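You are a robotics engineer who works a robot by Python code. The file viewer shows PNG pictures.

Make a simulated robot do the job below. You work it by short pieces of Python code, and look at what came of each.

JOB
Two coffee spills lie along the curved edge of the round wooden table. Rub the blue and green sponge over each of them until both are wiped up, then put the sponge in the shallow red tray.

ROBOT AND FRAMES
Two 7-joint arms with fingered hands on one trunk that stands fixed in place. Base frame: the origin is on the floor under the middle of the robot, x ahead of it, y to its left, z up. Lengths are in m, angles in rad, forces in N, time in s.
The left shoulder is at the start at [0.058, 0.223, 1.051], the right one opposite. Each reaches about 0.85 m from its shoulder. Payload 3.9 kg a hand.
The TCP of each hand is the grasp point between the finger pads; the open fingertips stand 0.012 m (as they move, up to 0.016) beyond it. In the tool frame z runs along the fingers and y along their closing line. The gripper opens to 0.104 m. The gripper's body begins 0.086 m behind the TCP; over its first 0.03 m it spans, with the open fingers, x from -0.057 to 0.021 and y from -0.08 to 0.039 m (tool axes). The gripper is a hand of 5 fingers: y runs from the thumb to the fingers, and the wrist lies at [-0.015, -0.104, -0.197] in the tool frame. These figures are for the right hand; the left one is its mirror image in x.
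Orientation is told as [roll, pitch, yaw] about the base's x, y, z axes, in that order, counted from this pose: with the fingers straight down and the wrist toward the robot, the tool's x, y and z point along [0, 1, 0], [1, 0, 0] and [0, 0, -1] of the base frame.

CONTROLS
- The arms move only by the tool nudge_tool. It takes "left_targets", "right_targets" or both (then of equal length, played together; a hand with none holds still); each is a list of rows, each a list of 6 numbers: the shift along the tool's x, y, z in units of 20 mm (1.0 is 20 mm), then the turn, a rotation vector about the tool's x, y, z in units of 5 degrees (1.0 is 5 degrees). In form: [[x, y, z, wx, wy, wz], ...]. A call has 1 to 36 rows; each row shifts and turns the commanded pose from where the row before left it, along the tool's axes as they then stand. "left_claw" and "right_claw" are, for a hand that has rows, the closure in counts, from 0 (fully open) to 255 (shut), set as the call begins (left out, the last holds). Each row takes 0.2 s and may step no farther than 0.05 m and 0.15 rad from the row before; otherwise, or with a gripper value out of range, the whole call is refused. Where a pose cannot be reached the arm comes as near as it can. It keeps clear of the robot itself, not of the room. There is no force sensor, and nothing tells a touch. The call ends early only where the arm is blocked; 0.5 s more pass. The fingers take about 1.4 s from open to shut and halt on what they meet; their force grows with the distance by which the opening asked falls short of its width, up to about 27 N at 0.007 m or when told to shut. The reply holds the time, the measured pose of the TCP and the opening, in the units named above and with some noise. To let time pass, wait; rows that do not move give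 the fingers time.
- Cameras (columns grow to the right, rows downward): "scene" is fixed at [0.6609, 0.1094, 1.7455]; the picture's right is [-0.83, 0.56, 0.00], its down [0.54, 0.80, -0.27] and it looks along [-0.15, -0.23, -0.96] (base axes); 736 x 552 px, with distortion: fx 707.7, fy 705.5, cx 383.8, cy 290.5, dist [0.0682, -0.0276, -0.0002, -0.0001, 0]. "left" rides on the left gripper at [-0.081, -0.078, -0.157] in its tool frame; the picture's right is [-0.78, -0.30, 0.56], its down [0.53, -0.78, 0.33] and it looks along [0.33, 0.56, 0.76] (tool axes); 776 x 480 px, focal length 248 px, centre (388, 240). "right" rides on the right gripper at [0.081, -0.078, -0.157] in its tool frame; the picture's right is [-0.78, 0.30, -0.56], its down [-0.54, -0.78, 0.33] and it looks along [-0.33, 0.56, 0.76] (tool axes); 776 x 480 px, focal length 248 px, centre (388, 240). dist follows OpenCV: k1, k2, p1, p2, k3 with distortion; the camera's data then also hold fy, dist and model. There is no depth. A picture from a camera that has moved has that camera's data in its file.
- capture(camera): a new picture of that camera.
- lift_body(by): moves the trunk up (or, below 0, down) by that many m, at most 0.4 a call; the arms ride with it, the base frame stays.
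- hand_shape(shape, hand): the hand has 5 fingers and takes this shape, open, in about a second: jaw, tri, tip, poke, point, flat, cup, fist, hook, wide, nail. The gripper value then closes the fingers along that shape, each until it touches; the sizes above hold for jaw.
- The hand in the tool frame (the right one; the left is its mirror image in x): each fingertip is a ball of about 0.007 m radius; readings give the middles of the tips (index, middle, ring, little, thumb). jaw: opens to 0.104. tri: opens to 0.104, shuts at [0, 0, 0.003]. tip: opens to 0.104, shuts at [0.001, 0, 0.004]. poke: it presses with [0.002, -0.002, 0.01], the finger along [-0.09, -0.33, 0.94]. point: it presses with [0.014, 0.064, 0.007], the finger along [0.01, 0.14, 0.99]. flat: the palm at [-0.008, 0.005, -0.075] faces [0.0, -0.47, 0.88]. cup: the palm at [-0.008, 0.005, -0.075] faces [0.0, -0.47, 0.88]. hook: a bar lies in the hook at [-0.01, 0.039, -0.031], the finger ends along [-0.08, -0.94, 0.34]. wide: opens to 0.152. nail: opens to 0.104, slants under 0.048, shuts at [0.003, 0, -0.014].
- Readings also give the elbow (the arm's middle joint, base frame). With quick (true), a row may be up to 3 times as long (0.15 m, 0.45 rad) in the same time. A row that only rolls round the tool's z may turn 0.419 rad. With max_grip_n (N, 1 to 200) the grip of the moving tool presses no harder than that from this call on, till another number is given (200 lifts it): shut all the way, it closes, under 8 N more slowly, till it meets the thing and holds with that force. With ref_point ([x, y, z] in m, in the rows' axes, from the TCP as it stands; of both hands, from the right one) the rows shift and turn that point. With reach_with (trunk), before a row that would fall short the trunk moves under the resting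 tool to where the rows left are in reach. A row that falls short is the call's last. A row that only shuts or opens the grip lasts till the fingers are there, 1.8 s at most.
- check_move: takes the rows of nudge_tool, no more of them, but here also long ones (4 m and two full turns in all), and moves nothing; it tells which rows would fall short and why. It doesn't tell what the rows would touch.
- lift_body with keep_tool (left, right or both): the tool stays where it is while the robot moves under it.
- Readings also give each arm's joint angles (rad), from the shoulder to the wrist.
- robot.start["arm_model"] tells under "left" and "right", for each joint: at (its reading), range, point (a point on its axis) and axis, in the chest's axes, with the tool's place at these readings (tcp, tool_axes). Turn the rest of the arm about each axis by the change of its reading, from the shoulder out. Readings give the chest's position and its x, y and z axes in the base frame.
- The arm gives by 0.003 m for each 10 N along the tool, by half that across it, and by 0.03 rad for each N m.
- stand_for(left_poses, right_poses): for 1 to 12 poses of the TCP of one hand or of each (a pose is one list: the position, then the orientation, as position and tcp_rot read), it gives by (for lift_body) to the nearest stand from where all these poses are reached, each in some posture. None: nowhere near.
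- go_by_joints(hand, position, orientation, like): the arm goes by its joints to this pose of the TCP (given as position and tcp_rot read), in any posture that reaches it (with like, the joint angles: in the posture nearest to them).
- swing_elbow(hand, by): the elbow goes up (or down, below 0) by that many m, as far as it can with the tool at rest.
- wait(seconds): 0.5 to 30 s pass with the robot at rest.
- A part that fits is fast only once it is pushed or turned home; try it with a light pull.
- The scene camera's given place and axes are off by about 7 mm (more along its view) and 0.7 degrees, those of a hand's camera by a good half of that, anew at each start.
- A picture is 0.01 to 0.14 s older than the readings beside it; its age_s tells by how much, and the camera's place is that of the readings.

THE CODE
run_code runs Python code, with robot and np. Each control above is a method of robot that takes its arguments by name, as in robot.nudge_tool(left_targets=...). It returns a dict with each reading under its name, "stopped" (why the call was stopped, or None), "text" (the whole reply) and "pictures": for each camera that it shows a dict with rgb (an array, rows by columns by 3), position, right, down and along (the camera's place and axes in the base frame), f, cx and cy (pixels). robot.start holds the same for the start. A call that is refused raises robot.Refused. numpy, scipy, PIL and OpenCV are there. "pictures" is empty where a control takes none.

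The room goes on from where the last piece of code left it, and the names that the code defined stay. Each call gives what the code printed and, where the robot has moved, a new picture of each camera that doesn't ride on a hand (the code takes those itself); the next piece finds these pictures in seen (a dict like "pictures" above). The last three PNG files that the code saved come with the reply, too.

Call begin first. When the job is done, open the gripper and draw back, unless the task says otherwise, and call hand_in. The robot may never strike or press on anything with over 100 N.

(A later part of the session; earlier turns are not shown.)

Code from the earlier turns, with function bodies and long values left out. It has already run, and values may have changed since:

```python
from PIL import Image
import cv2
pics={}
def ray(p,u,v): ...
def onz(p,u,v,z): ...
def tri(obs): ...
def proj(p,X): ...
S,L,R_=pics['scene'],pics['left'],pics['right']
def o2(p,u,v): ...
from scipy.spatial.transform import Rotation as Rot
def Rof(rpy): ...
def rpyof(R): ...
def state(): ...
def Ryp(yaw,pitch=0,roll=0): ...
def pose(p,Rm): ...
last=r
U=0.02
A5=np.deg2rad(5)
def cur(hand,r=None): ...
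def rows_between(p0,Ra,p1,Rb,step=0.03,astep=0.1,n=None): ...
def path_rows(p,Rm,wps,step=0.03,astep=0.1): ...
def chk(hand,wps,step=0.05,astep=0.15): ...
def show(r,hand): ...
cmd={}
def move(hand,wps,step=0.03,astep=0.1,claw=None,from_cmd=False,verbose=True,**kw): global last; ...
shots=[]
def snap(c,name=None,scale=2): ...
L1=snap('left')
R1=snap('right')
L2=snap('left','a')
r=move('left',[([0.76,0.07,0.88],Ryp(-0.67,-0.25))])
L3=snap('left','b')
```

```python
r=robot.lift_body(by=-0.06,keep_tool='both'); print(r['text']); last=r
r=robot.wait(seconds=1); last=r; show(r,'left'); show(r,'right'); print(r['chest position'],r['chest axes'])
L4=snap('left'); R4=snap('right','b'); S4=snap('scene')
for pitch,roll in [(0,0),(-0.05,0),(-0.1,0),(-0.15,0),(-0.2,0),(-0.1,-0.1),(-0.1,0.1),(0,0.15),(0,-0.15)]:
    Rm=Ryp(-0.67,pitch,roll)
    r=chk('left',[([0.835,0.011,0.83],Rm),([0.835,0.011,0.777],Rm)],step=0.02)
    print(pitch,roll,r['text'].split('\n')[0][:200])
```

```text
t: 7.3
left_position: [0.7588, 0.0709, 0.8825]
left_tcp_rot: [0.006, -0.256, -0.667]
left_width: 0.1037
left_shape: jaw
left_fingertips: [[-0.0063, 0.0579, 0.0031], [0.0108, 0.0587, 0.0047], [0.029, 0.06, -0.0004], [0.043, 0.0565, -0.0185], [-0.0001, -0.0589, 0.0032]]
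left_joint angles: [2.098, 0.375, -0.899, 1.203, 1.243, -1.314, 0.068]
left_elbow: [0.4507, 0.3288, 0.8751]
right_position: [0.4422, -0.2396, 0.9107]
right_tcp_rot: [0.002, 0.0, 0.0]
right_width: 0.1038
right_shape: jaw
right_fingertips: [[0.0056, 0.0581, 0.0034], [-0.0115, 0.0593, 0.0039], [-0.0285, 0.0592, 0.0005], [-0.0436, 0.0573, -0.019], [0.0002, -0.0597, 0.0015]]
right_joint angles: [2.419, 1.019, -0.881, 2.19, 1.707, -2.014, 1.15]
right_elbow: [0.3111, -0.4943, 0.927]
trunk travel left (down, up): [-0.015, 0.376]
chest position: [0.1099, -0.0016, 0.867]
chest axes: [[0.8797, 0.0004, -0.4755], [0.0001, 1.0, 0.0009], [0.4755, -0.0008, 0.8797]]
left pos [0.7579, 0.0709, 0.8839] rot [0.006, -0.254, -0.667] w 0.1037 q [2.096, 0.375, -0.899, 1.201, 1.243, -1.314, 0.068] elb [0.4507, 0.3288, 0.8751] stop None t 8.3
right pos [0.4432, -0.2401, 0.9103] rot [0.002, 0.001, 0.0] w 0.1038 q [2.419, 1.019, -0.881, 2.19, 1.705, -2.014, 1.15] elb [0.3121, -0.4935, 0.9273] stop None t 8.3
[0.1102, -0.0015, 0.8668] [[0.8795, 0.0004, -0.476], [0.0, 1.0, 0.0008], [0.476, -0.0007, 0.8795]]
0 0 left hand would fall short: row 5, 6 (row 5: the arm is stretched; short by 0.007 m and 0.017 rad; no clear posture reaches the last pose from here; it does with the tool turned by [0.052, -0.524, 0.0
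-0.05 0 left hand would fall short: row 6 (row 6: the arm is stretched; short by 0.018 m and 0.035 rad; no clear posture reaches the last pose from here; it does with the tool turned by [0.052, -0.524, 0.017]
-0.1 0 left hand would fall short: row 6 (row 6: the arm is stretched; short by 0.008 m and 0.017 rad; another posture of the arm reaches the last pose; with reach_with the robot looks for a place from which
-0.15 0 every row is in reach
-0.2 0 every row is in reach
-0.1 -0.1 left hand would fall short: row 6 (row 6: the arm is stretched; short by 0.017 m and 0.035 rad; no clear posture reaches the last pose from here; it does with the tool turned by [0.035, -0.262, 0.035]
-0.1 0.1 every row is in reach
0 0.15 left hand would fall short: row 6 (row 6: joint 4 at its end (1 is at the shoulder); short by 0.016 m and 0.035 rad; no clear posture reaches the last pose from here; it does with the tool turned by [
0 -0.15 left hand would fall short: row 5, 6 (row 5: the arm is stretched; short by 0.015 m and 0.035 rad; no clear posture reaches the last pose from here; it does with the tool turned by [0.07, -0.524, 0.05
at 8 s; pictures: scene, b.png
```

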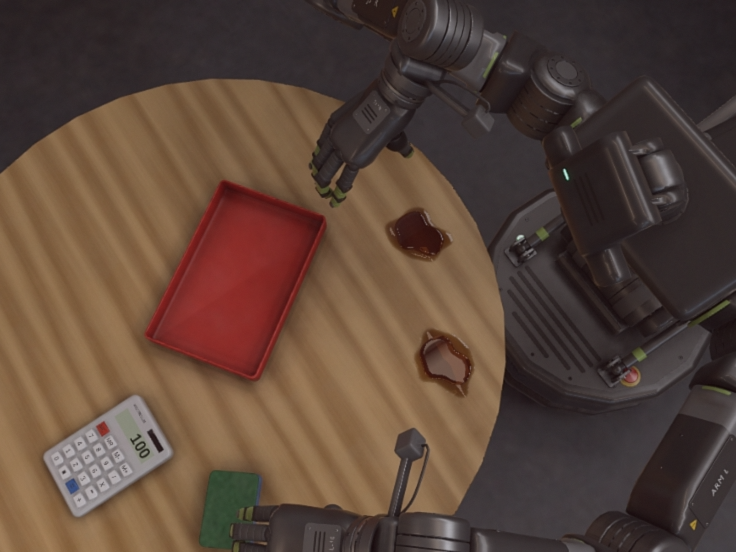

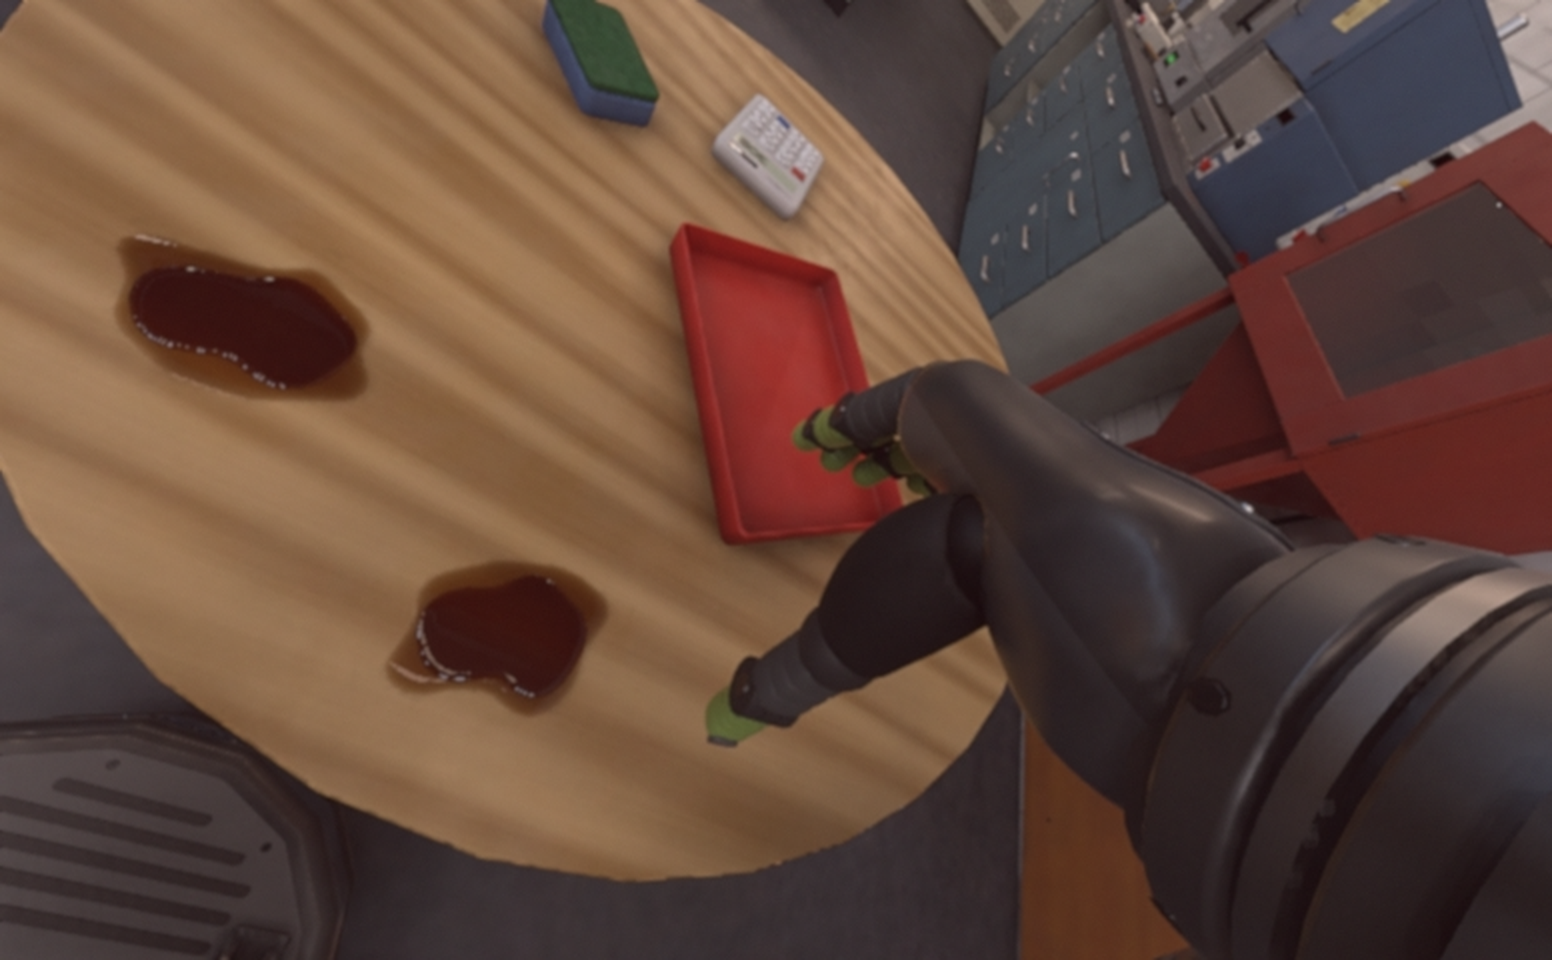

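```python
from scipy.optimize import least_squares
from scipy import ndimage as ndi
def hsv(p): return cv2.cvtColor(cv2.GaussianBlur(p['rgb'],(3,3),0.6),cv2.COLOR_RGB2HSV).astype(int)
def green_contour(p,c):
    uv=proj(p,c); rgb=p['rgb'].astype(np.float32)
    big=cv2.resize(rgb,None,fx=4,fy=4,interpolation=cv2.INTER_CUBIC); big=cv2.GaussianBlur(big,(0,0),2)
    m=((big[...,1]-big[...,0]>0)&(big[...,1]-big[...,2]>5)).astype(np.uint8)
    lab,n=ndi.label(m); l=lab[int(uv[1]*4),int(uv[0]*4)]
    if l==0: return None
    cs,_=cv2.findContours((lab==l).astype(np.uint8),cv2.RETR_EXTERNAL,cv2.CHAIN_APPROX_NONE)
    c=max(cs,key=len)[:,0,:].astype(float); c=(c+.5)/4-.5
    c=c[(c[:,0]>1)&(c[:,1]>1)&(c[:,0]<rgb.shape[1]-2)&(c[:,1]<rgb.shape[0]-2)]
    return c[::max(1,len(c)//40)]
def key(p,X,col):
    uv=proj(p,X); u,v=int(uv[0]),int(uv[1]); w=14
    if u<w or v<w: return None
    a=p['rgb'][v-w:v+w,u-w:u+w].astype(float)
    s=(a[...,0]-a[...,1]-0.0*a[...,2]) if col=='r' else (a[...,2]-a[...,0])
    if col=='r': s=a[...,0]-a[...,1]-np.abs(a[...,1]-a[...,2])*1.5
    s=np.clip(s-0.5*s.max(),0,None); 
    yy,xx=np.mgrid[v-w:v+w,u-w:u+w]
    return np.array([(s*xx).sum()/s.sum(),(s*yy).sum()/s.sum()])
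def edge_pts(p,cen,Rr,z):
    rgb=cv2.GaussianBlur(p['rgb'].astype(np.float32),(0,0),0.7); s=rgb[...,0]-rgb[...,2]
    out=[]
    for a in np.linspace(0,2*np.pi,180,endpoint=False):
        d=np.array([np.cos(a),np.sin(a),0]); X0=np.array([cen[0],cen[1],z])+d*(Rr-0.03); X1=X0+d*0.06
        if (X0-p['position'])@p['along']<0.05 or (X1-p['position'])@p['along']<0.05: continue
        u0,u1=proj(p,X0),proj(p,X1); H,W=s.shape
        if not all(3<u[0]<W-4 and 3<u[1]<H-4 for u in (u0,u1)): continue
        t=np.linspace(0,1,200); uv=u0+(u1-u0)*t[:,None]
        val=ndi.map_coordinates(s,[uv[:,1],uv[:,0]],order=1)
        if val[:20].min()<35 or np.abs(val[-20:]).max()>10: continue
        i=np.where(val>0.5*(val[:20].mean()+val[-20:].mean()))[0].max()
        out.append(uv[i])
    return np.array(out)
# initial circle
ep=[(0,348),(200,205),(440,156),(800,272),(970,485),(1009,680),(960,935),(852,1102)]
P=np.array([onz(S,u/2,v/2,0.755) for u,v in ep])
f=least_squares(lambda x:np.hypot(P[:,0]-x[0],P[:,1]-x[1])-x[2],[0.75,-0.15,0.42]); print(f.x,f.fun); circ=f.x
views=[pics['scene'],pics['left'],L1,L2,L3,L4,pics['right'],R1,R4]
feat=[]
for p in views:
    d=dict(g=green_contour(p,[0.835,0.011,0.788]),r=key(p,[0.9224,-0.176,0.78],'r'),b=key(p,[0.9896,-0.1333,0.777],'b'),e=edge_pts(p,circ,circ[2],0.755))
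    feat.append(d); print(p['cam'],None if d['g'] is None else len(d['g']),d['r'],d['b'],len(d['e']))
def vis(p,d,name):
    im=cv2.resize(p['rgb'],None,fx=2,fy=2,interpolation=cv2.INTER_CUBIC)
    for k in d:
        if d[k] is None: continue
        for u in np.atleast_2d(d[k]):
            if len(u): cv2.circle(im,(int(round(u[0]*2+.5)),int(round(u[1]*2+.5))),1,(255,255,0),-1)
    Image.fromarray(im).save(name)
vis(views[2],feat[2],'a.png');vis(views[6],feat[6],'b.png')
```

```text
[ 0.7414 -0.2055  0.4156] [-0.0019  0.0032 -0.0006 -0.002   0.0016 -0.0005  0.0004 -0.0001]
scene 42 [102.7877 428.7179] [ 71.9211 485.9495] 62
left 42 [497.5572  72.1092] [462.777   76.0525] 55
left 43 [484.2579  23.5161] [445.5008  34.3837] 33
left 43 [454.0122 102.6383] [417.2733 118.7233] 32
left 41 [445.6232 150.5885] [407.6266 172.5682] 10
left 41 [446.8292 150.337 ] [409.2336 172.4245] 7
right 42 [374.8661 119.2107] [368.9006  94.7661] 58
right 42 [396.9718  88.3105] [389.4385  62.5769] 21
right 42 [398.5146  86.2519] [390.9034  60.669 ] 29
at 8 s; pictures: a.png, b.png
```

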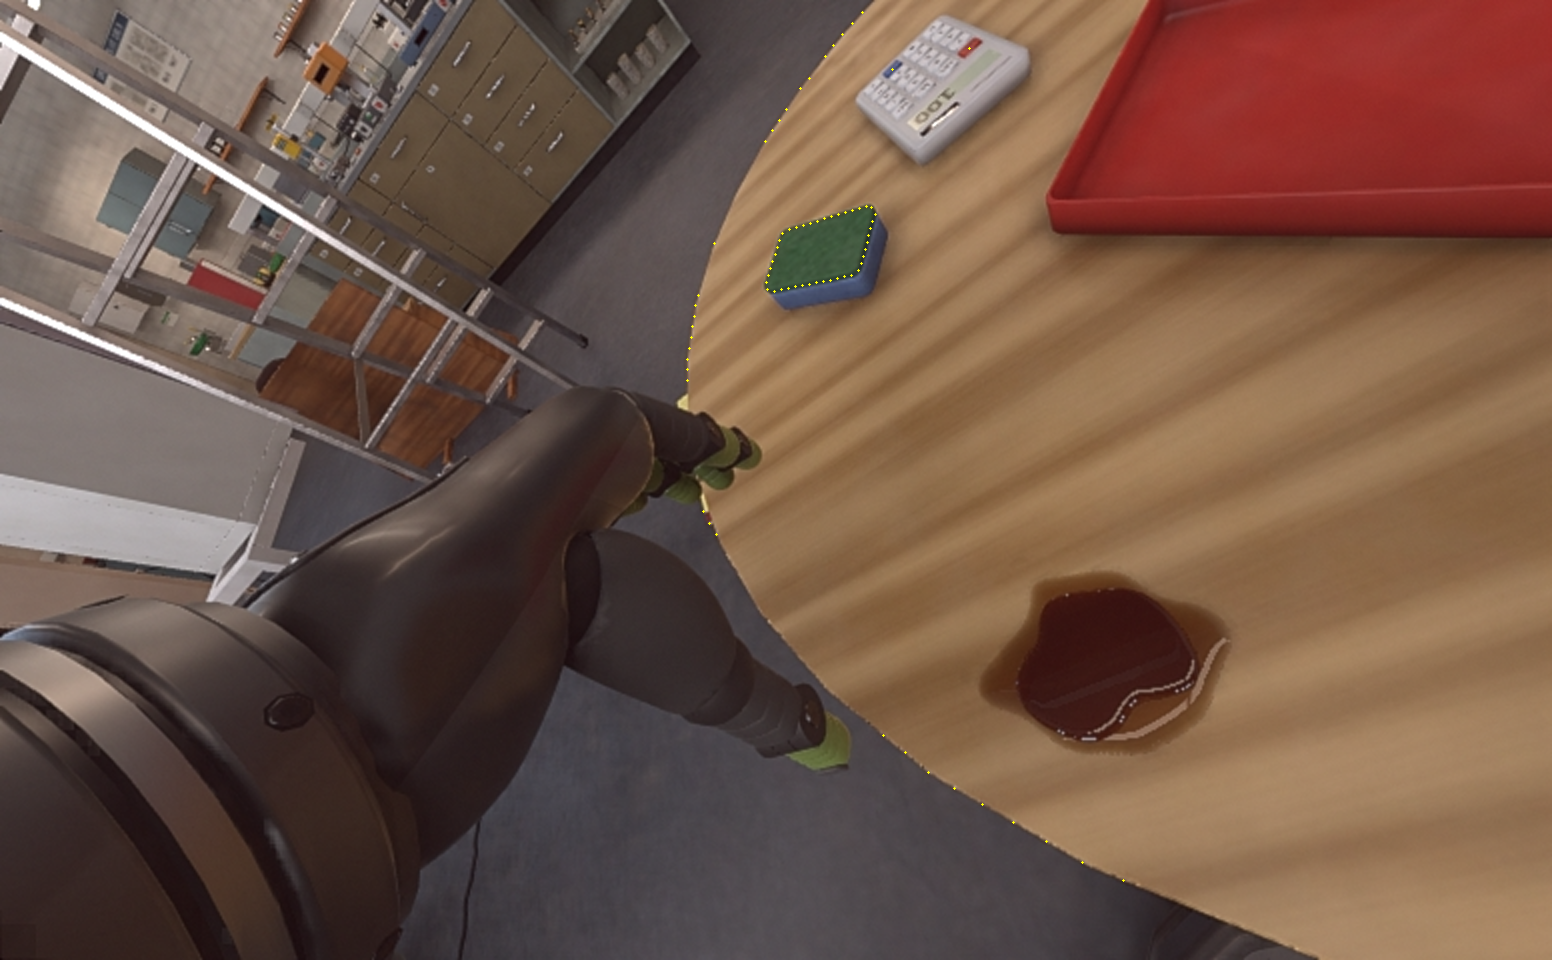

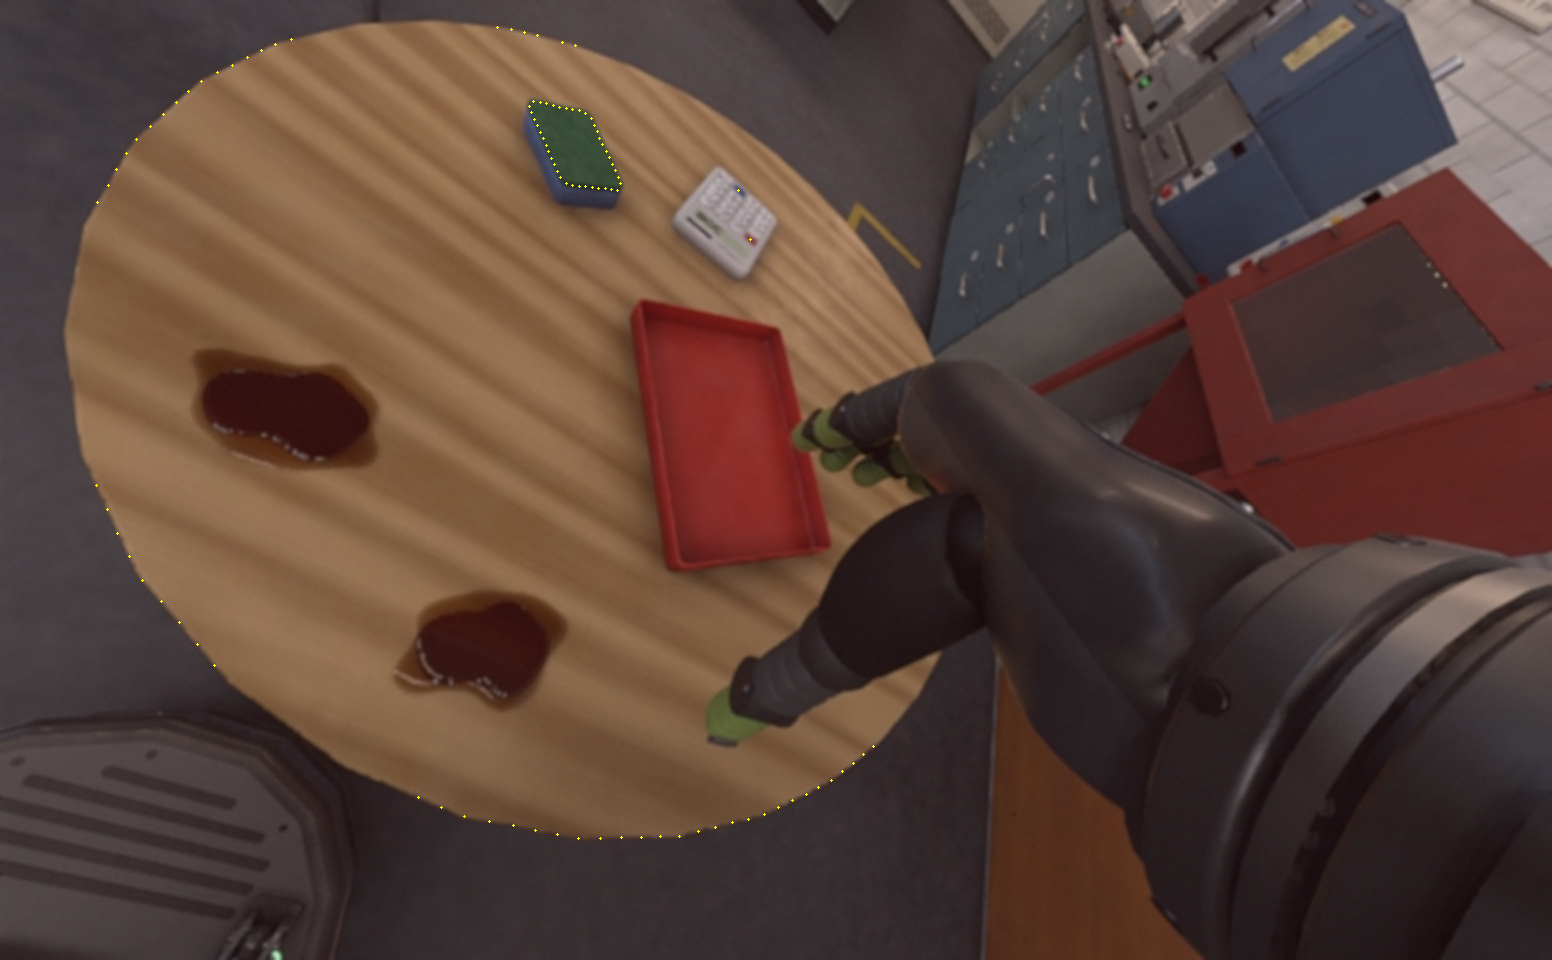

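```python
def camR(p):
    M=np.array([p['right'],p['down'],p['along']],float).T
    u,s,vt=np.linalg.svd(M); return u@vt
def corr(p,c,c2=None):
    M=camR(p); q=dict(p)
    if c2 is not None: c=c+c2
    q['position']=np.array(p['position'])+M@c[:3]
    M=M@Rot.from_rotvec(c[3:]).as_matrix(); q['right'],q['down'],q['along']=M.T
    return q
def rays(p,uv):
    uv=np.atleast_2d(uv).astype(float); f=p['f'];fy=p.get('fy',f)
    if p.get('dist') is not None:
        K=np.array([[f,0,p['cx']],[0,fy,p['cy']],[0,0,1]])
        xy=cv2.undistortPoints(uv[:,None,:],K,np.array(p['dist'],float))[:,0]
    else: xy=(uv-[p['cx'],p['cy']])/[f,fy]
    return np.c_[xy,np.ones(len(xy))]@np.array([p['right'],p['down'],p['along']])
def plane(p,uv,z):
    d=rays(p,uv); t=(z-p['position'][2])/d[:,2]
    return p['position']+d*t[:,None], t
def sdrr(P,cx,cy,th,a,b,r):
    d=P[:,:2]-[cx,cy]; c,s=np.cos(th),np.sin(th)
    q=np.abs(np.c_[d@[c,s],d@[-s,c]])-[a-r,b-r]
    return np.linalg.norm(np.maximum(q,0),axis=1)+np.minimum(q.max(1),0)-r
ci={'scene':0,'left':1,'right':2}
nv=len(views)
def resid(x):
    C=x[:18].reshape(3,6); T=x[18:22]; sp=x[22:29]; Kr=x[29:32]; Kb=x[32:35]; V=x[35:].reshape(nv,6)
    res=[]
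    for i,(p,d) in enumerate(zip(views,feat)):
        q=corr(p,C[ci[p['cam']]],V[i])
        P,t=plane(q,d['g'],sp[6]); res.append(sdrr(P,*sp[:6])/(t/q['f']*1.0)*0.5)
        P,t=plane(q,d['e'],T[3]); res.append((np.hypot(P[:,0]-T[0],P[:,1]-T[1])-T[2])/(t/q['f']*1.0+0.001)*0.7)
        res.append((proj(q,Kr)-d['r'])/0.5); res.append((proj(q,Kb)-d['b'])/0.5)
        res.append(V[i]/np.array([0.0006]*3+[0.002]*3))
    res.append(C[0]/np.array([.005,.005,.01,.008,.008,.008]))
    for k in (1,2): res.append(C[k]/np.array([.003,.003,.004,.005,.005,.005]))
    return np.concatenate(res)
x0=np.r_[np.zeros(18),circ,0.755,0.835,0.011,0.9,0.047,0.032,0.008,0.788,0.9224,-0.176,0.78,0.9896,-0.1333,0.777,np.zeros(nv*6)]
fit=least_squares(resid,x0,loss='soft_l1',x_scale=0.01)
x=fit.x; CC=x[:18].reshape(3,6)
cov=np.linalg.inv(fit.jac.T@fit.jac); sd=np.sqrt(np.diag(cov))
print(CC); print('table',x[18:22],sd[18:22]); print('sponge',x[22:29],sd[22:29]); print(x[29:35]); print(np.sqrt(np.mean(fit.fun**2)))
print(x[35:].reshape(nv,6))
def cal(p): return corr(p,CC[ci[p['cam']]])
```

```text
[[ 0.0006 -0.0011 -0.0148  0.0152  0.0024 -0.0017]
 [ 0.0013 -0.003   0.0001 -0.002  -0.0035 -0.0037]
 [-0.0002  0.0024 -0.0036 -0.0093  0.0008  0.0033]]
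table [ 0.7298 -0.219   0.4181  0.7646] [0.0024 0.0027 0.0038 0.0045]
sponge [0.8289 0.006  0.8886 0.0473 0.0325 0.0085 0.7935] [0.0025 0.0024 0.0092 0.0005 0.0004 0.0015 0.0038]
[ 0.9172 -0.1799  0.7831  0.9851 -0.137   0.7789]
0.44281348358321737
[[ 0.     -0.     -0.      0.0005  0.0001 -0.0001]
 [ 0.0004  0.0001  0.0002 -0.0014  0.0012  0.0005]
 [-0.0004 -0.0002 -0.0001  0.0007 -0.0015 -0.0002]
 [-0.0001 -0.0002 -0.0001  0.0012 -0.0005 -0.0001]
 [ 0.0001  0.0002  0.0001 -0.0007  0.0002 -0.0002]
 [ 0.0001  0.0001 -0.0001 -0.0002  0.     -0.0005]
 [-0.0001  0.     -0.0001  0.0003 -0.0003 -0.0004]
 [-0.0001  0.0001  0.0001 -0.0009 -0.0001 -0.0002]
 [ 0.0002 -0.     -0.0001 -0.0002  0.0006  0.0012]]
at 8 s; pictures: none, as the robot has not moved
```

```python
yaw=0.8886-np.pi/2
ex=np.array([np.cos(0.8886),np.sin(0.8886),0])
G=np.array([0.8289,0.006,0.789])-0.005*ex
for pitch,roll in [(0,0),(-0.03,0),(-0.06,0),(-0.1,0),(-0.15,0)]:
    Rm=Ryp(yaw,pitch,roll)
    r=chk('left',[(G+[0,0,0.05],Rm),(G,Rm)],step=0.02)
    print(pitch,roll,r['text'][:400])
Rg=Ryp(yaw,-0.12)
r=move('left',[(G+[0,0,0.06],Rg)],step=0.02)
r=robot.wait(seconds=0.5); last=r; show(r,'left')
L5=snap('left','a'); R5=snap('right','b')
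```

```text
0 0 left hand would fall short: row 5, 6 (row 5: the arm is stretched; short by 0.005 m and 0.017 rad; no clear posture reaches the last pose from here; it does with the tool turned by [0.052, -0.524, 0.0] rad about the base axes; with reach_with the robot looks for a place from which the rows are in reach)
left fingertips at the last pose, as now bent (base frame): [[0.867, -0.04, 0.784], [0.878, -0.
-0.03 0 left hand would fall short: row 6 (row 6: the arm is stretched; short by 0.017 m and 0.035 rad; no clear posture reaches the last pose from here; it does with the tool turned by [0.035, -0.262, 0.0] rad about the base axes; with reach_with the robot looks for a place from which the rows are in reach)
left fingertips at the last pose, as now bent (base frame): [[0.867, -0.04, 0.786], [0.879, -0.028
-0.06 0 left hand would fall short: row 6 (row 6: the arm is stretched; short by 0.012 m and 0.017 rad; another posture of the arm reaches the last pose; with reach_with the robot looks for a place from which the rows are in reach)
left fingertips at the last pose, as now bent (base frame): [[0.867, -0.04, 0.788], [0.878, -0.027, 0.787], [0.89, -0.015, 0.791], [0.896, 0.0, 0.81], [0.78, 0.039, 0.782]]
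-0.1 0 left hand would fall short: row 6 (row 6: the arm is stretched; short by 0.005 m and 0.0 rad; another posture of the arm reaches the last pose; with reach_with the robot looks for a place from which the rows are in reach)
left fingertips at the last pose, as now bent (base frame): [[0.867, -0.04, 0.79], [0.878, -0.027, 0.789], [0.89, -0.015, 0.793], [0.895, 0.0, 0.812], [0.78, 0.038, 0.78]]
-0.15 0 every row is in reach
left fingertips at the last pose, as now bent (base frame): [[0.867, -0.04, 0.793], [0.878, -0.027, 0.792], [0.889, -0.015, 0.796], [0.894, 0.001, 0.815], [0.781, 0.038, 0.777]]
left pos [0.8262, 0.0028, 0.8482] rot [-0.007, -0.124, -0.685] w 0.1037 q [2.311, -0.131, -0.904, 0.182, 1.278, -1.203, -0.396] elb [0.451, 0.1658, 0.9414] stop None t 10.1
   err [ 0.0005  0.0007 -0.0008] [-0.0079  0.0013 -0.0037]
left pos [0.8261, 0.0023, 0.8486] rot [-0.004, -0.125, -0.684] w 0.1037 q [2.311, -0.131, -0.904, 0.183, 1.278, -1.203, -0.394] elb [0.451, 0.1658, 0.9414] stop None t 10.6
at 11 s; pictures: scene, a.png, b.png
```

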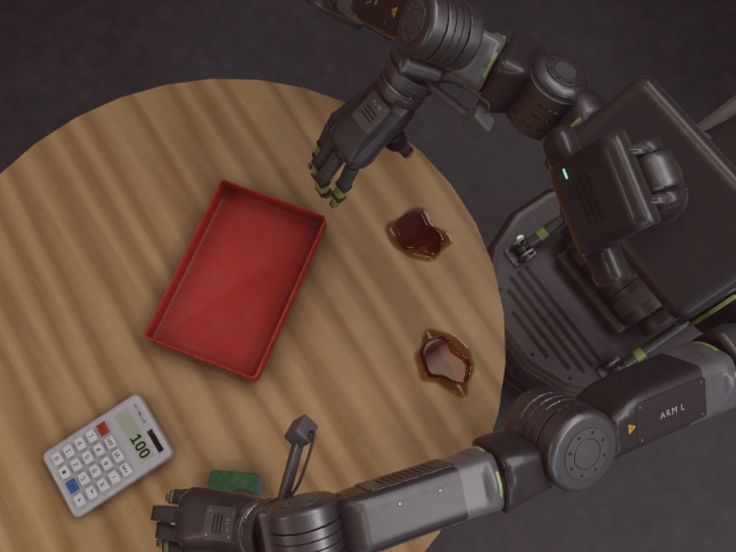

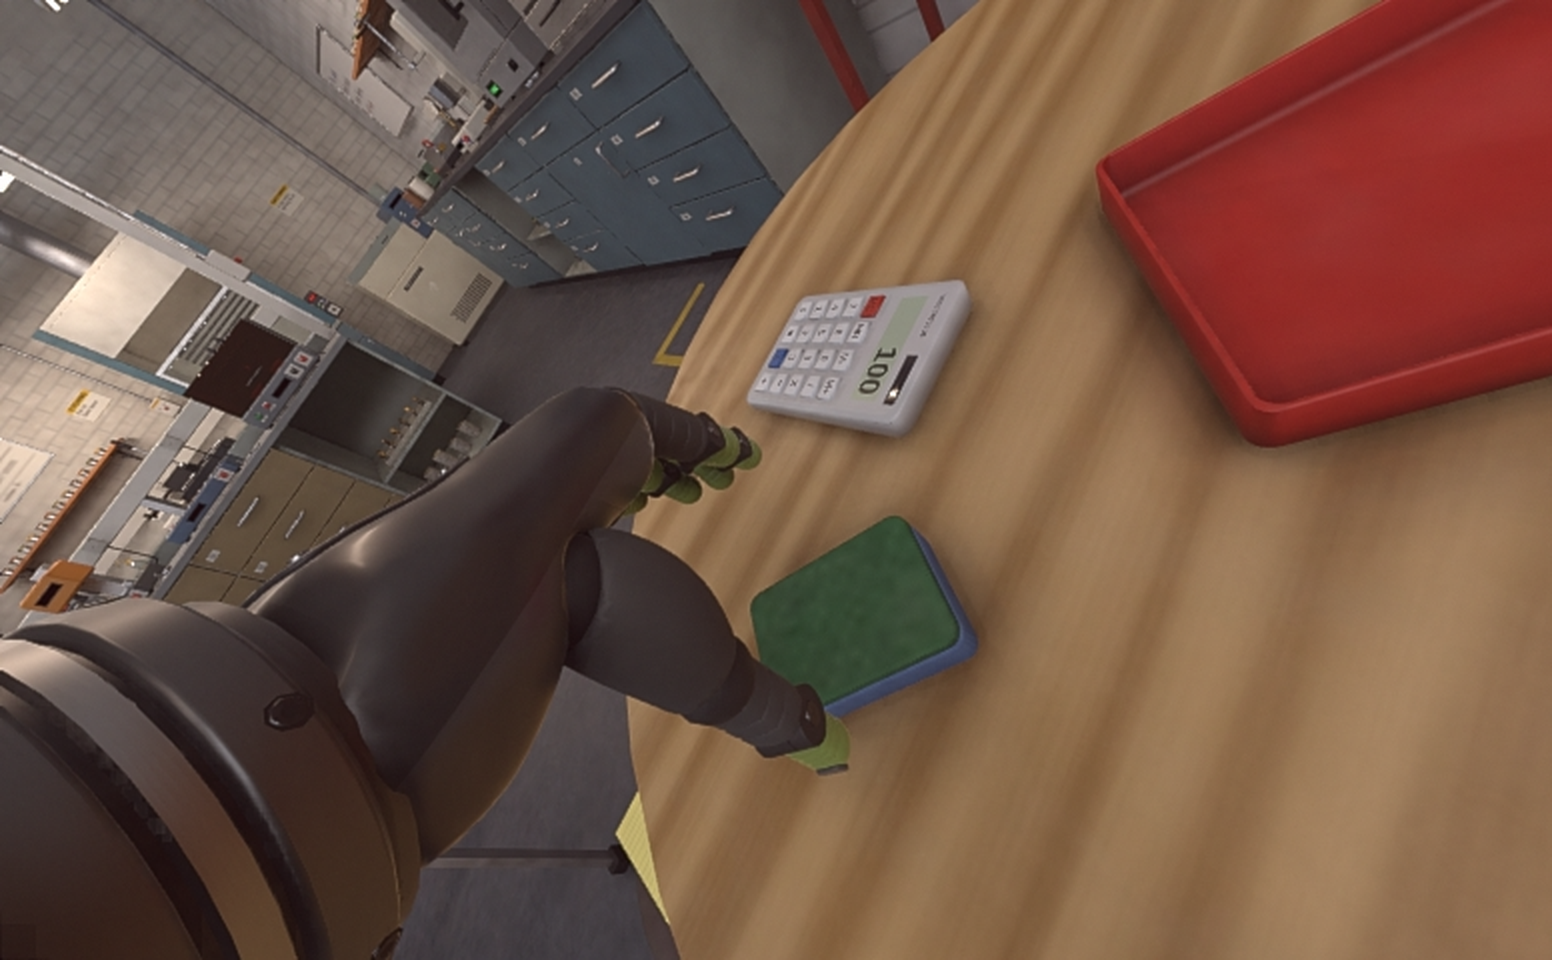

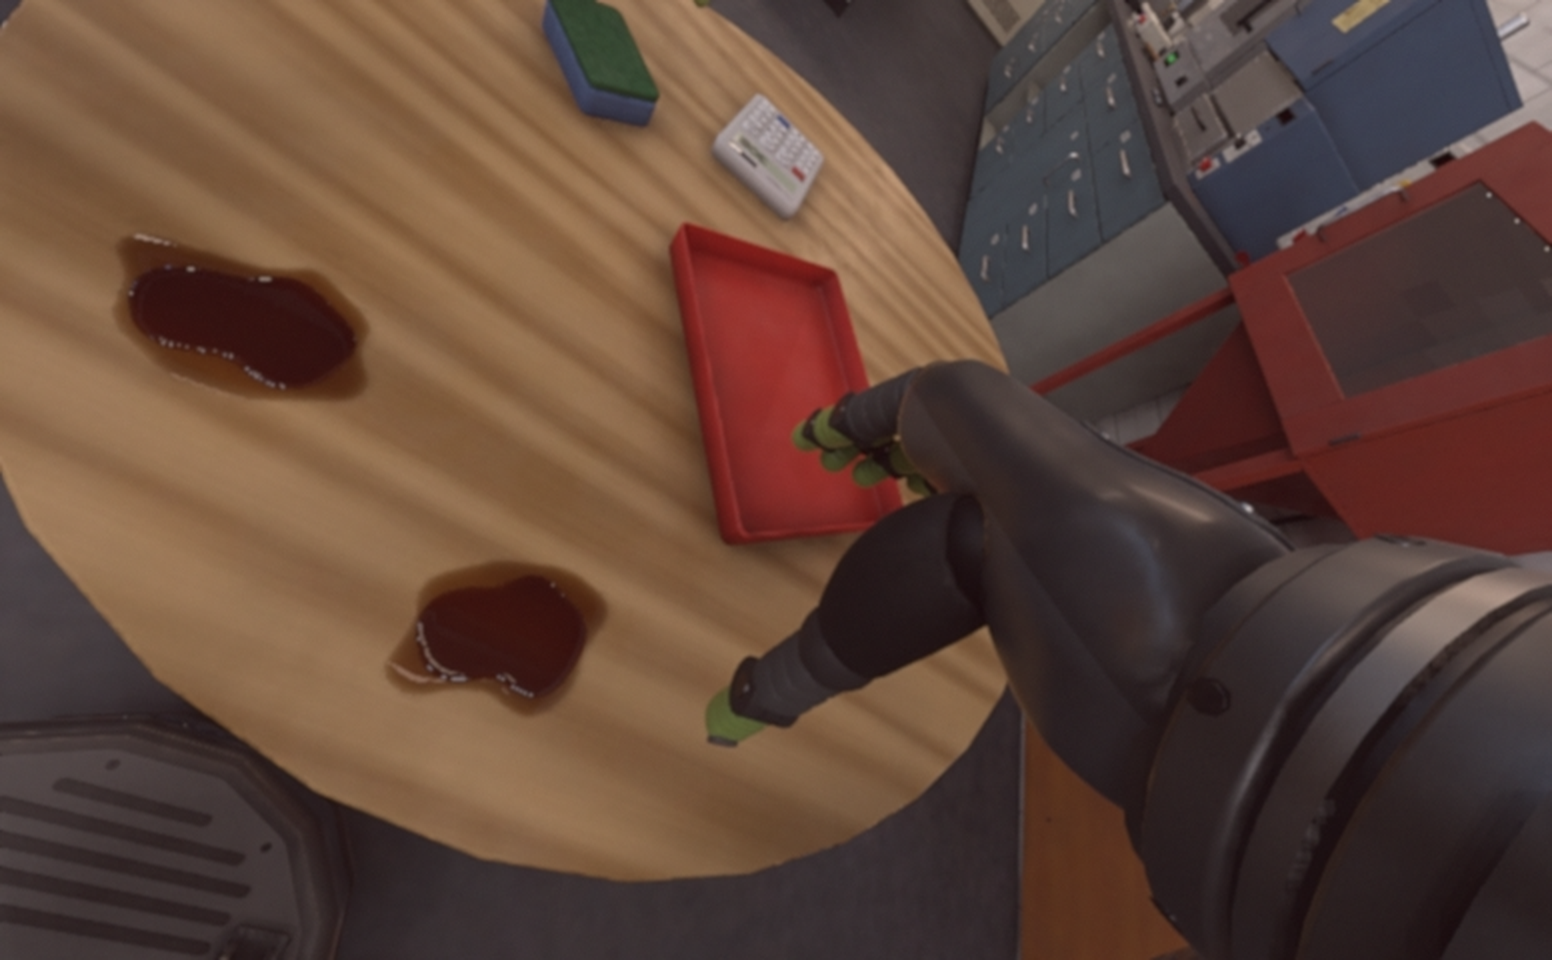

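```python
def rr_pts(sp,z,n=60):
    cx,cy,th,a,b,r=sp[:6]; pts=[]
    for k,(sx,sy) in enumerate([(1,1),(-1,1),(-1,-1),(1,-1)]):
        for t in np.linspace(0,np.pi/2,5):
            an=k*np.pi/2+t; pts.append([sx*(a-r)+r*np.cos(an),sy*(b-r)+r*np.sin(an)])
    pts=np.array(pts); c,s=np.cos(th),np.sin(th)
    return np.c_[cx+pts[:,0]*c-pts[:,1]*s,cy+pts[:,0]*s+pts[:,1]*c,np.full(len(pts),z)]
def overlay(p,polys,name,box=None,sc=4,pts=[]):
    im=cv2.resize(p['rgb'],None,fx=sc,fy=sc,interpolation=cv2.INTER_CUBIC)
    for P in polys:
        uv=np.array([proj(p,X) for X in P]); cv2.polylines(im,[np.round((uv+.5)*sc-.5).astype(np.int32)],True,(255,255,0),1)
    for X in pts:
        u=(proj(p,X)+.5)*sc-.5; cv2.circle(im,(int(u[0]),int(u[1])),3,(255,0,255),-1)
    if box: im=im[box[1]*sc:box[3]*sc,box[0]*sc:box[2]*sc]
    Image.fromarray(im).save(name)
sp=x[22:29].copy()
p,Rm=cur('left'); tips=[p+Rm@np.array(t) for t in last['left_fingertips']]
overlay(cal(L5),[rr_pts(sp,sp[6]),rr_pts(sp,0.7646)],'a.png',(300,190,520,410),5,tips)
for pitch in [-0.06,-0.09,-0.12,-0.15]:
    Rm=Ryp(yaw,pitch)
    r=chk('left',[(G,Rm)],step=0.01)
    print(pitch,r['text'][:400])
```

```text
-0.06 every row is in reach
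left fingertips at the last pose, as now bent (base frame): [[0.864, -0.037, 0.789], [0.876, -0.025, 0.788], [0.887, -0.012, 0.792], [0.893, 0.002, 0.811], [0.777, 0.041, 0.783]]
-0.09 every row is in reach
left fingertips at the last pose, as now bent (base frame): [[0.864, -0.037, 0.791], [0.876, -0.025, 0.79], [0.887, -0.012, 0.794], [0.893, 0.002, 0.813], [0.778, 0.041, 0.781]]
-0.12 every row is in reach
left fingertips at the last pose, as now bent (base frame): [[0.864, -0.037, 0.792], [0.876, -0.025, 0.791], [0.887, -0.012, 0.795], [0.892, 0.003, 0.814], [0.778, 0.041, 0.779]]
-0.15 every row is in reach
left fingertips at the last pose, as now bent (base frame): [[0.864, -0.037, 0.794], [0.876, -0.025, 0.794], [0.887, -0.012, 0.798], [0.892, 0.003, 0.816], [0.778, 0.04, 0.778]]
at 11 s; pictures: scene, a.png
```

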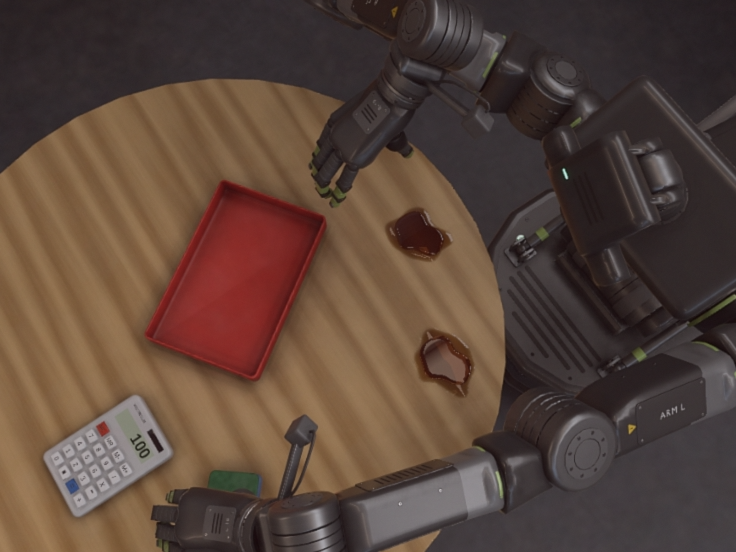

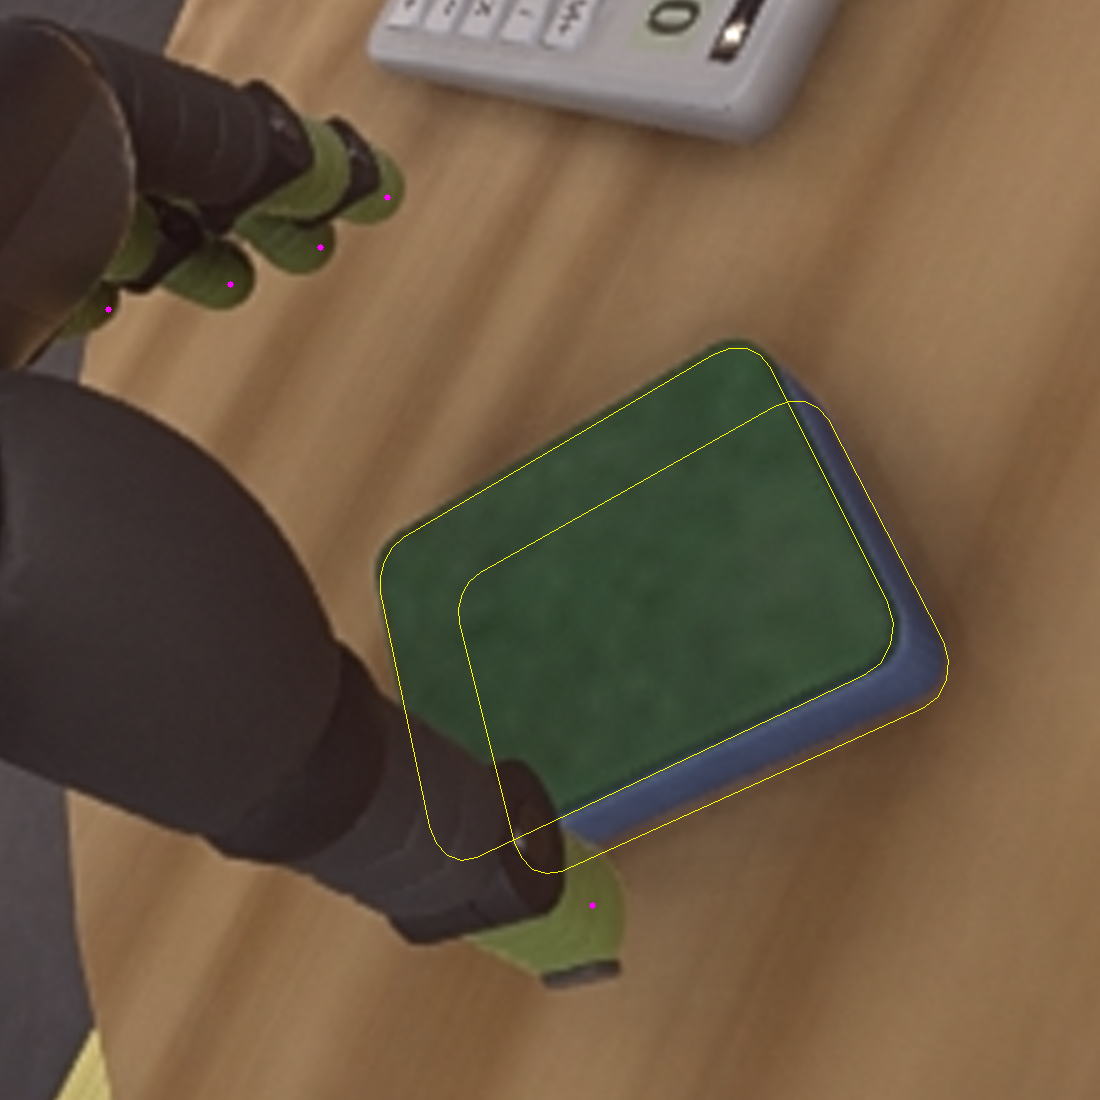

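```python
Rg=Ryp(yaw,-0.07)
G=np.array([0.8293,0.0056,0.789])-0.005*ex
r=move('left',[(G+[0,0,0.02],Ryp(yaw,-0.09)),(G,Rg)],step=0.008)
r=robot.wait(seconds=0.5); last=r; show(r,'left')
L6=snap('left'); R6=snap('right')
p,Rm=cur('left'); tips=[p+Rm@np.array(t) for t in last['left_fingertips']]
print(np.array(tips))
overlay(cal(L6),[rr_pts(sp,sp[6]),rr_pts(sp,0.7646)],'a.png',(280,170,520,410),4,tips)
overlay(cal(R6),[rr_pts(sp,sp[6]),rr_pts(sp,0.7646)],'b.png',(220,0,400,110),6,tips)
```

```text
left pos [0.8223, 0.0026, 0.7886] rot [0.004, -0.066, -0.684] w 0.1037 q [2.22, -0.016, -1.244, 0.442, 1.504, -1.148, -0.248] elb [0.4662, 0.1955, 0.9048] stop None t 13.2
   err [-0.0038  0.0009 -0.0004] [ 0.0056  0.0006 -0.0015]
left pos [0.8224, 0.0029, 0.7884] rot [0.004, -0.066, -0.684] w 0.1037 q [2.22, -0.016, -1.244, 0.44, 1.504, -1.148, -0.25] elb [0.4662, 0.1955, 0.9048] stop None t 13.7
[[ 0.8634 -0.0386  0.7891]
 [ 0.8749 -0.0259  0.7876]
 [ 0.8871 -0.0124  0.7929]
 [ 0.8923  0.0013  0.8108]
 [ 0.777   0.0398  0.7813]]
at 14 s; pictures: scene, a.png, b.png
```

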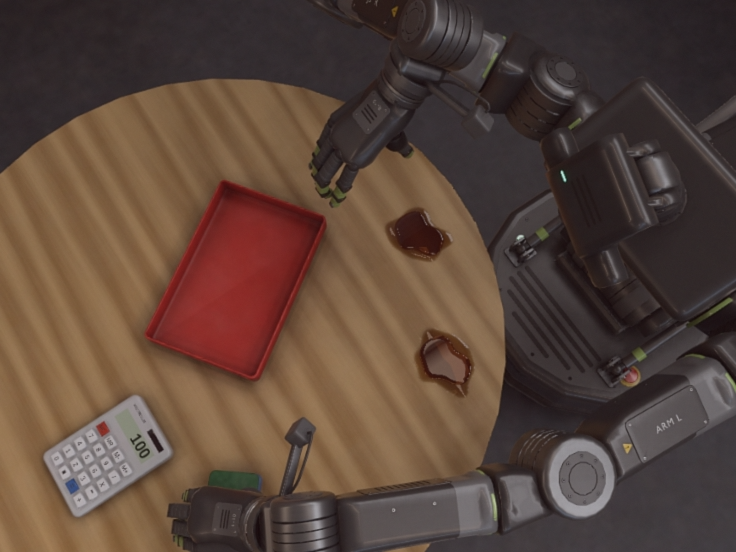

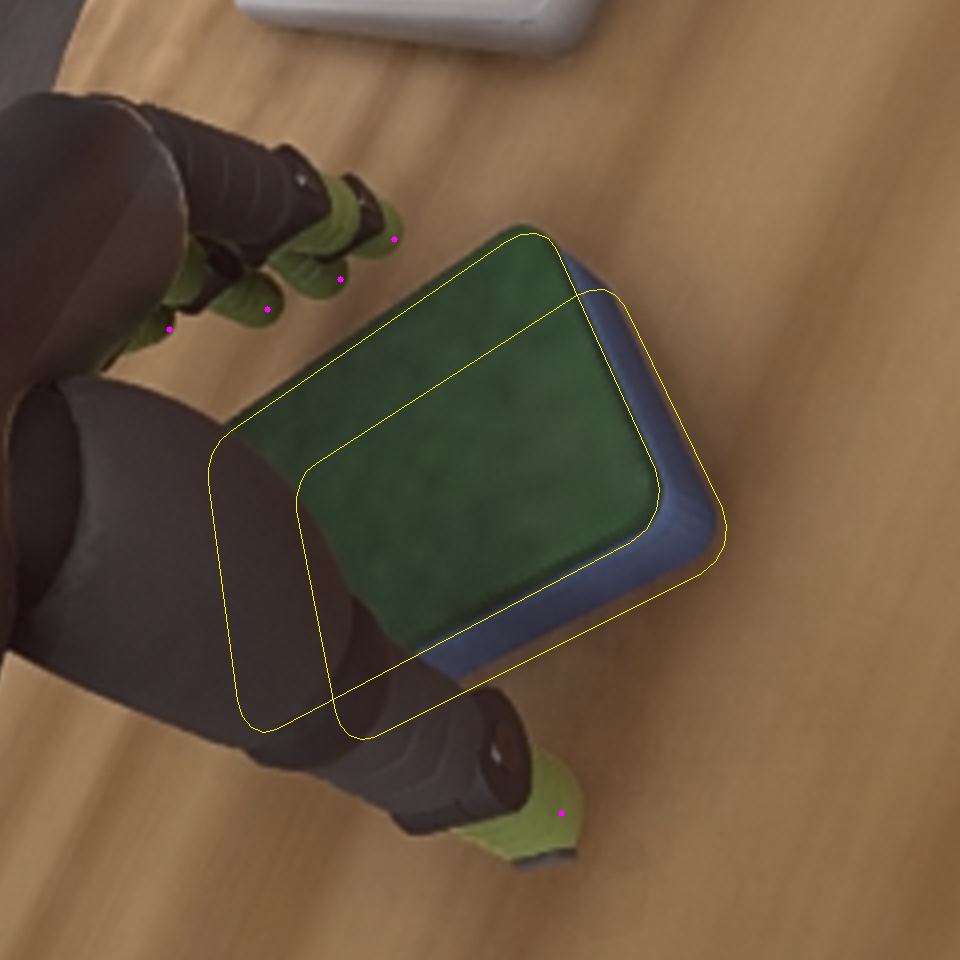

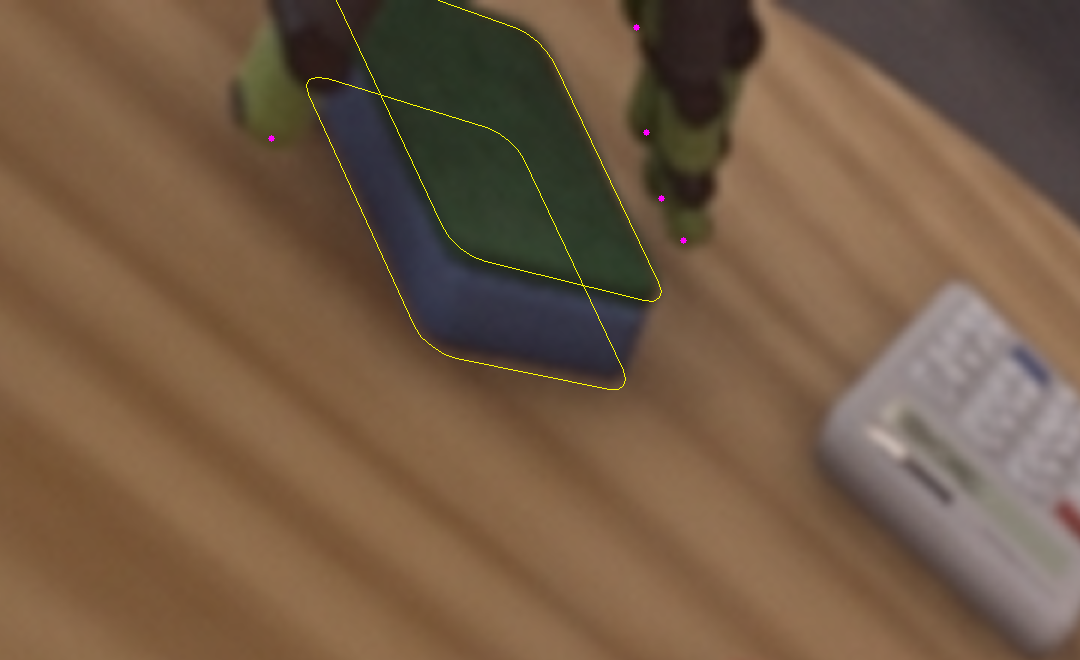

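```python
G2=G+[0.0005,-0.0003,-0.002]
r=move('left',[(G2,Rg)],step=0.008,claw=60)
r=robot.nudge_tool(left_targets=[[0]*6]*2); last=r; show(r,'left')
p,Rm=cur('left'); print(np.array(last['left_fingertips'])); print(np.array([p+Rm@np.array(t) for t in last['left_fingertips']]))
r=robot.nudge_tool(left_targets=[[0]*6]*4,left_claw=255,max_grip_n=18); last=r; print(r['text'])
p,Rm=cur('left'); tips=[p+Rm@np.array(t) for t in last['left_fingertips']]; print(np.array(tips))
L7=snap('left'); R7=snap('right')
overlay(cal(L7),[rr_pts(sp,sp[6]),rr_pts(sp,0.7646)],'a.png',(280,170,520,410),4,tips)
overlay(cal(R7),[rr_pts(sp,sp[6]),rr_pts(sp,0.7646)],'b.png',(220,0,400,110),6,tips)
```

```text
left pos [0.8277, 0.0009, 0.786] rot [-0.005, -0.073, -0.685] w 0.0879 q [2.224, -0.049, -1.229, 0.363, 1.517, -1.14, -0.297] elb [0.4667, 0.1886, 0.9094] stop None t 14.3
   err [ 0.0011 -0.0005 -0.001 ] [-0.0058  0.0008 -0.0032]
left pos [0.8278, 0.0012, 0.786] rot [-0.005, -0.073, -0.685] w 0.0792 q [2.224, -0.049, -1.229, 0.365, 1.517, -1.14, -0.295] elb [0.4667, 0.1886, 0.9094] stop None t 15.2
[[-0.0064  0.0469  0.0045]
 [ 0.0111  0.047   0.004 ]
 [ 0.026   0.0477  0.0004]
 [ 0.0433  0.0478 -0.0152]
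 [-0.0002 -0.0488  0.0025]]
[[ 0.8602 -0.0336  0.785 ]
 [ 0.8713 -0.0201  0.7854]
 [ 0.8811 -0.0088  0.789 ]
 [ 0.8913  0.0053  0.8044]
 [ 0.7901  0.0317  0.7799]]
t: 17.1
left_position: [0.8278, 0.001, 0.7865]
left_tcp_rot: [-0.005, -0.073, -0.685]
left_width: 0.0462
left_shape: jaw
left_fingertips: [[-0.0066, 0.026, 0.0049], [0.011, 0.0251, 0.0038], [0.027, 0.0245, 0.0012], [0.0428, 0.0204, -0.0116], [-0.0008, -0.0397, 0.0035]]
left_joint angles: [2.224, -0.049, -1.229, 0.363, 1.517, -1.14, -0.297]
left_elbow: [0.4667, 0.1886, 0.9094]
right_position: [0.4433, -0.2403, 0.91]
right_tcp_rot: [0.002, 0.001, 0.0]
right_width: 0.104
right_shape: jaw
right_fingertips: [[0.0056, 0.0581, 0.0034], [-0.0115, 0.0593, 0.0039], [-0.0285, 0.0592, 0.0005], [-0.0436, 0.0573, -0.019], [0.0002, -0.0597, 0.0015]]
right_joint angles: [2.445, 1.023, -0.902, 2.187, 1.714, -2.007, 1.15]
right_elbow: [0.3085, -0.4969, 0.93]
left joints allow a turn about the tool's z of: [0.0, -1.047]
trunk travel left (down, up): [-0.015, 0.376]
chest position: [0.1122, -0.0016, 0.8659]
chest axes: [[0.8776, 0.0007, -0.4794], [0.0001, 1.0, 0.0016], [0.4794, -0.0014, 0.8776]]
[[ 0.844  -0.0208  0.7835]
 [ 0.8544 -0.0065  0.7845]
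 [ 0.8639  0.0064  0.787 ]
 [ 0.87    0.0218  0.7993]
 [ 0.7968  0.0253  0.7801]]
at 17 s; pictures: scene, a.png, b.png
```

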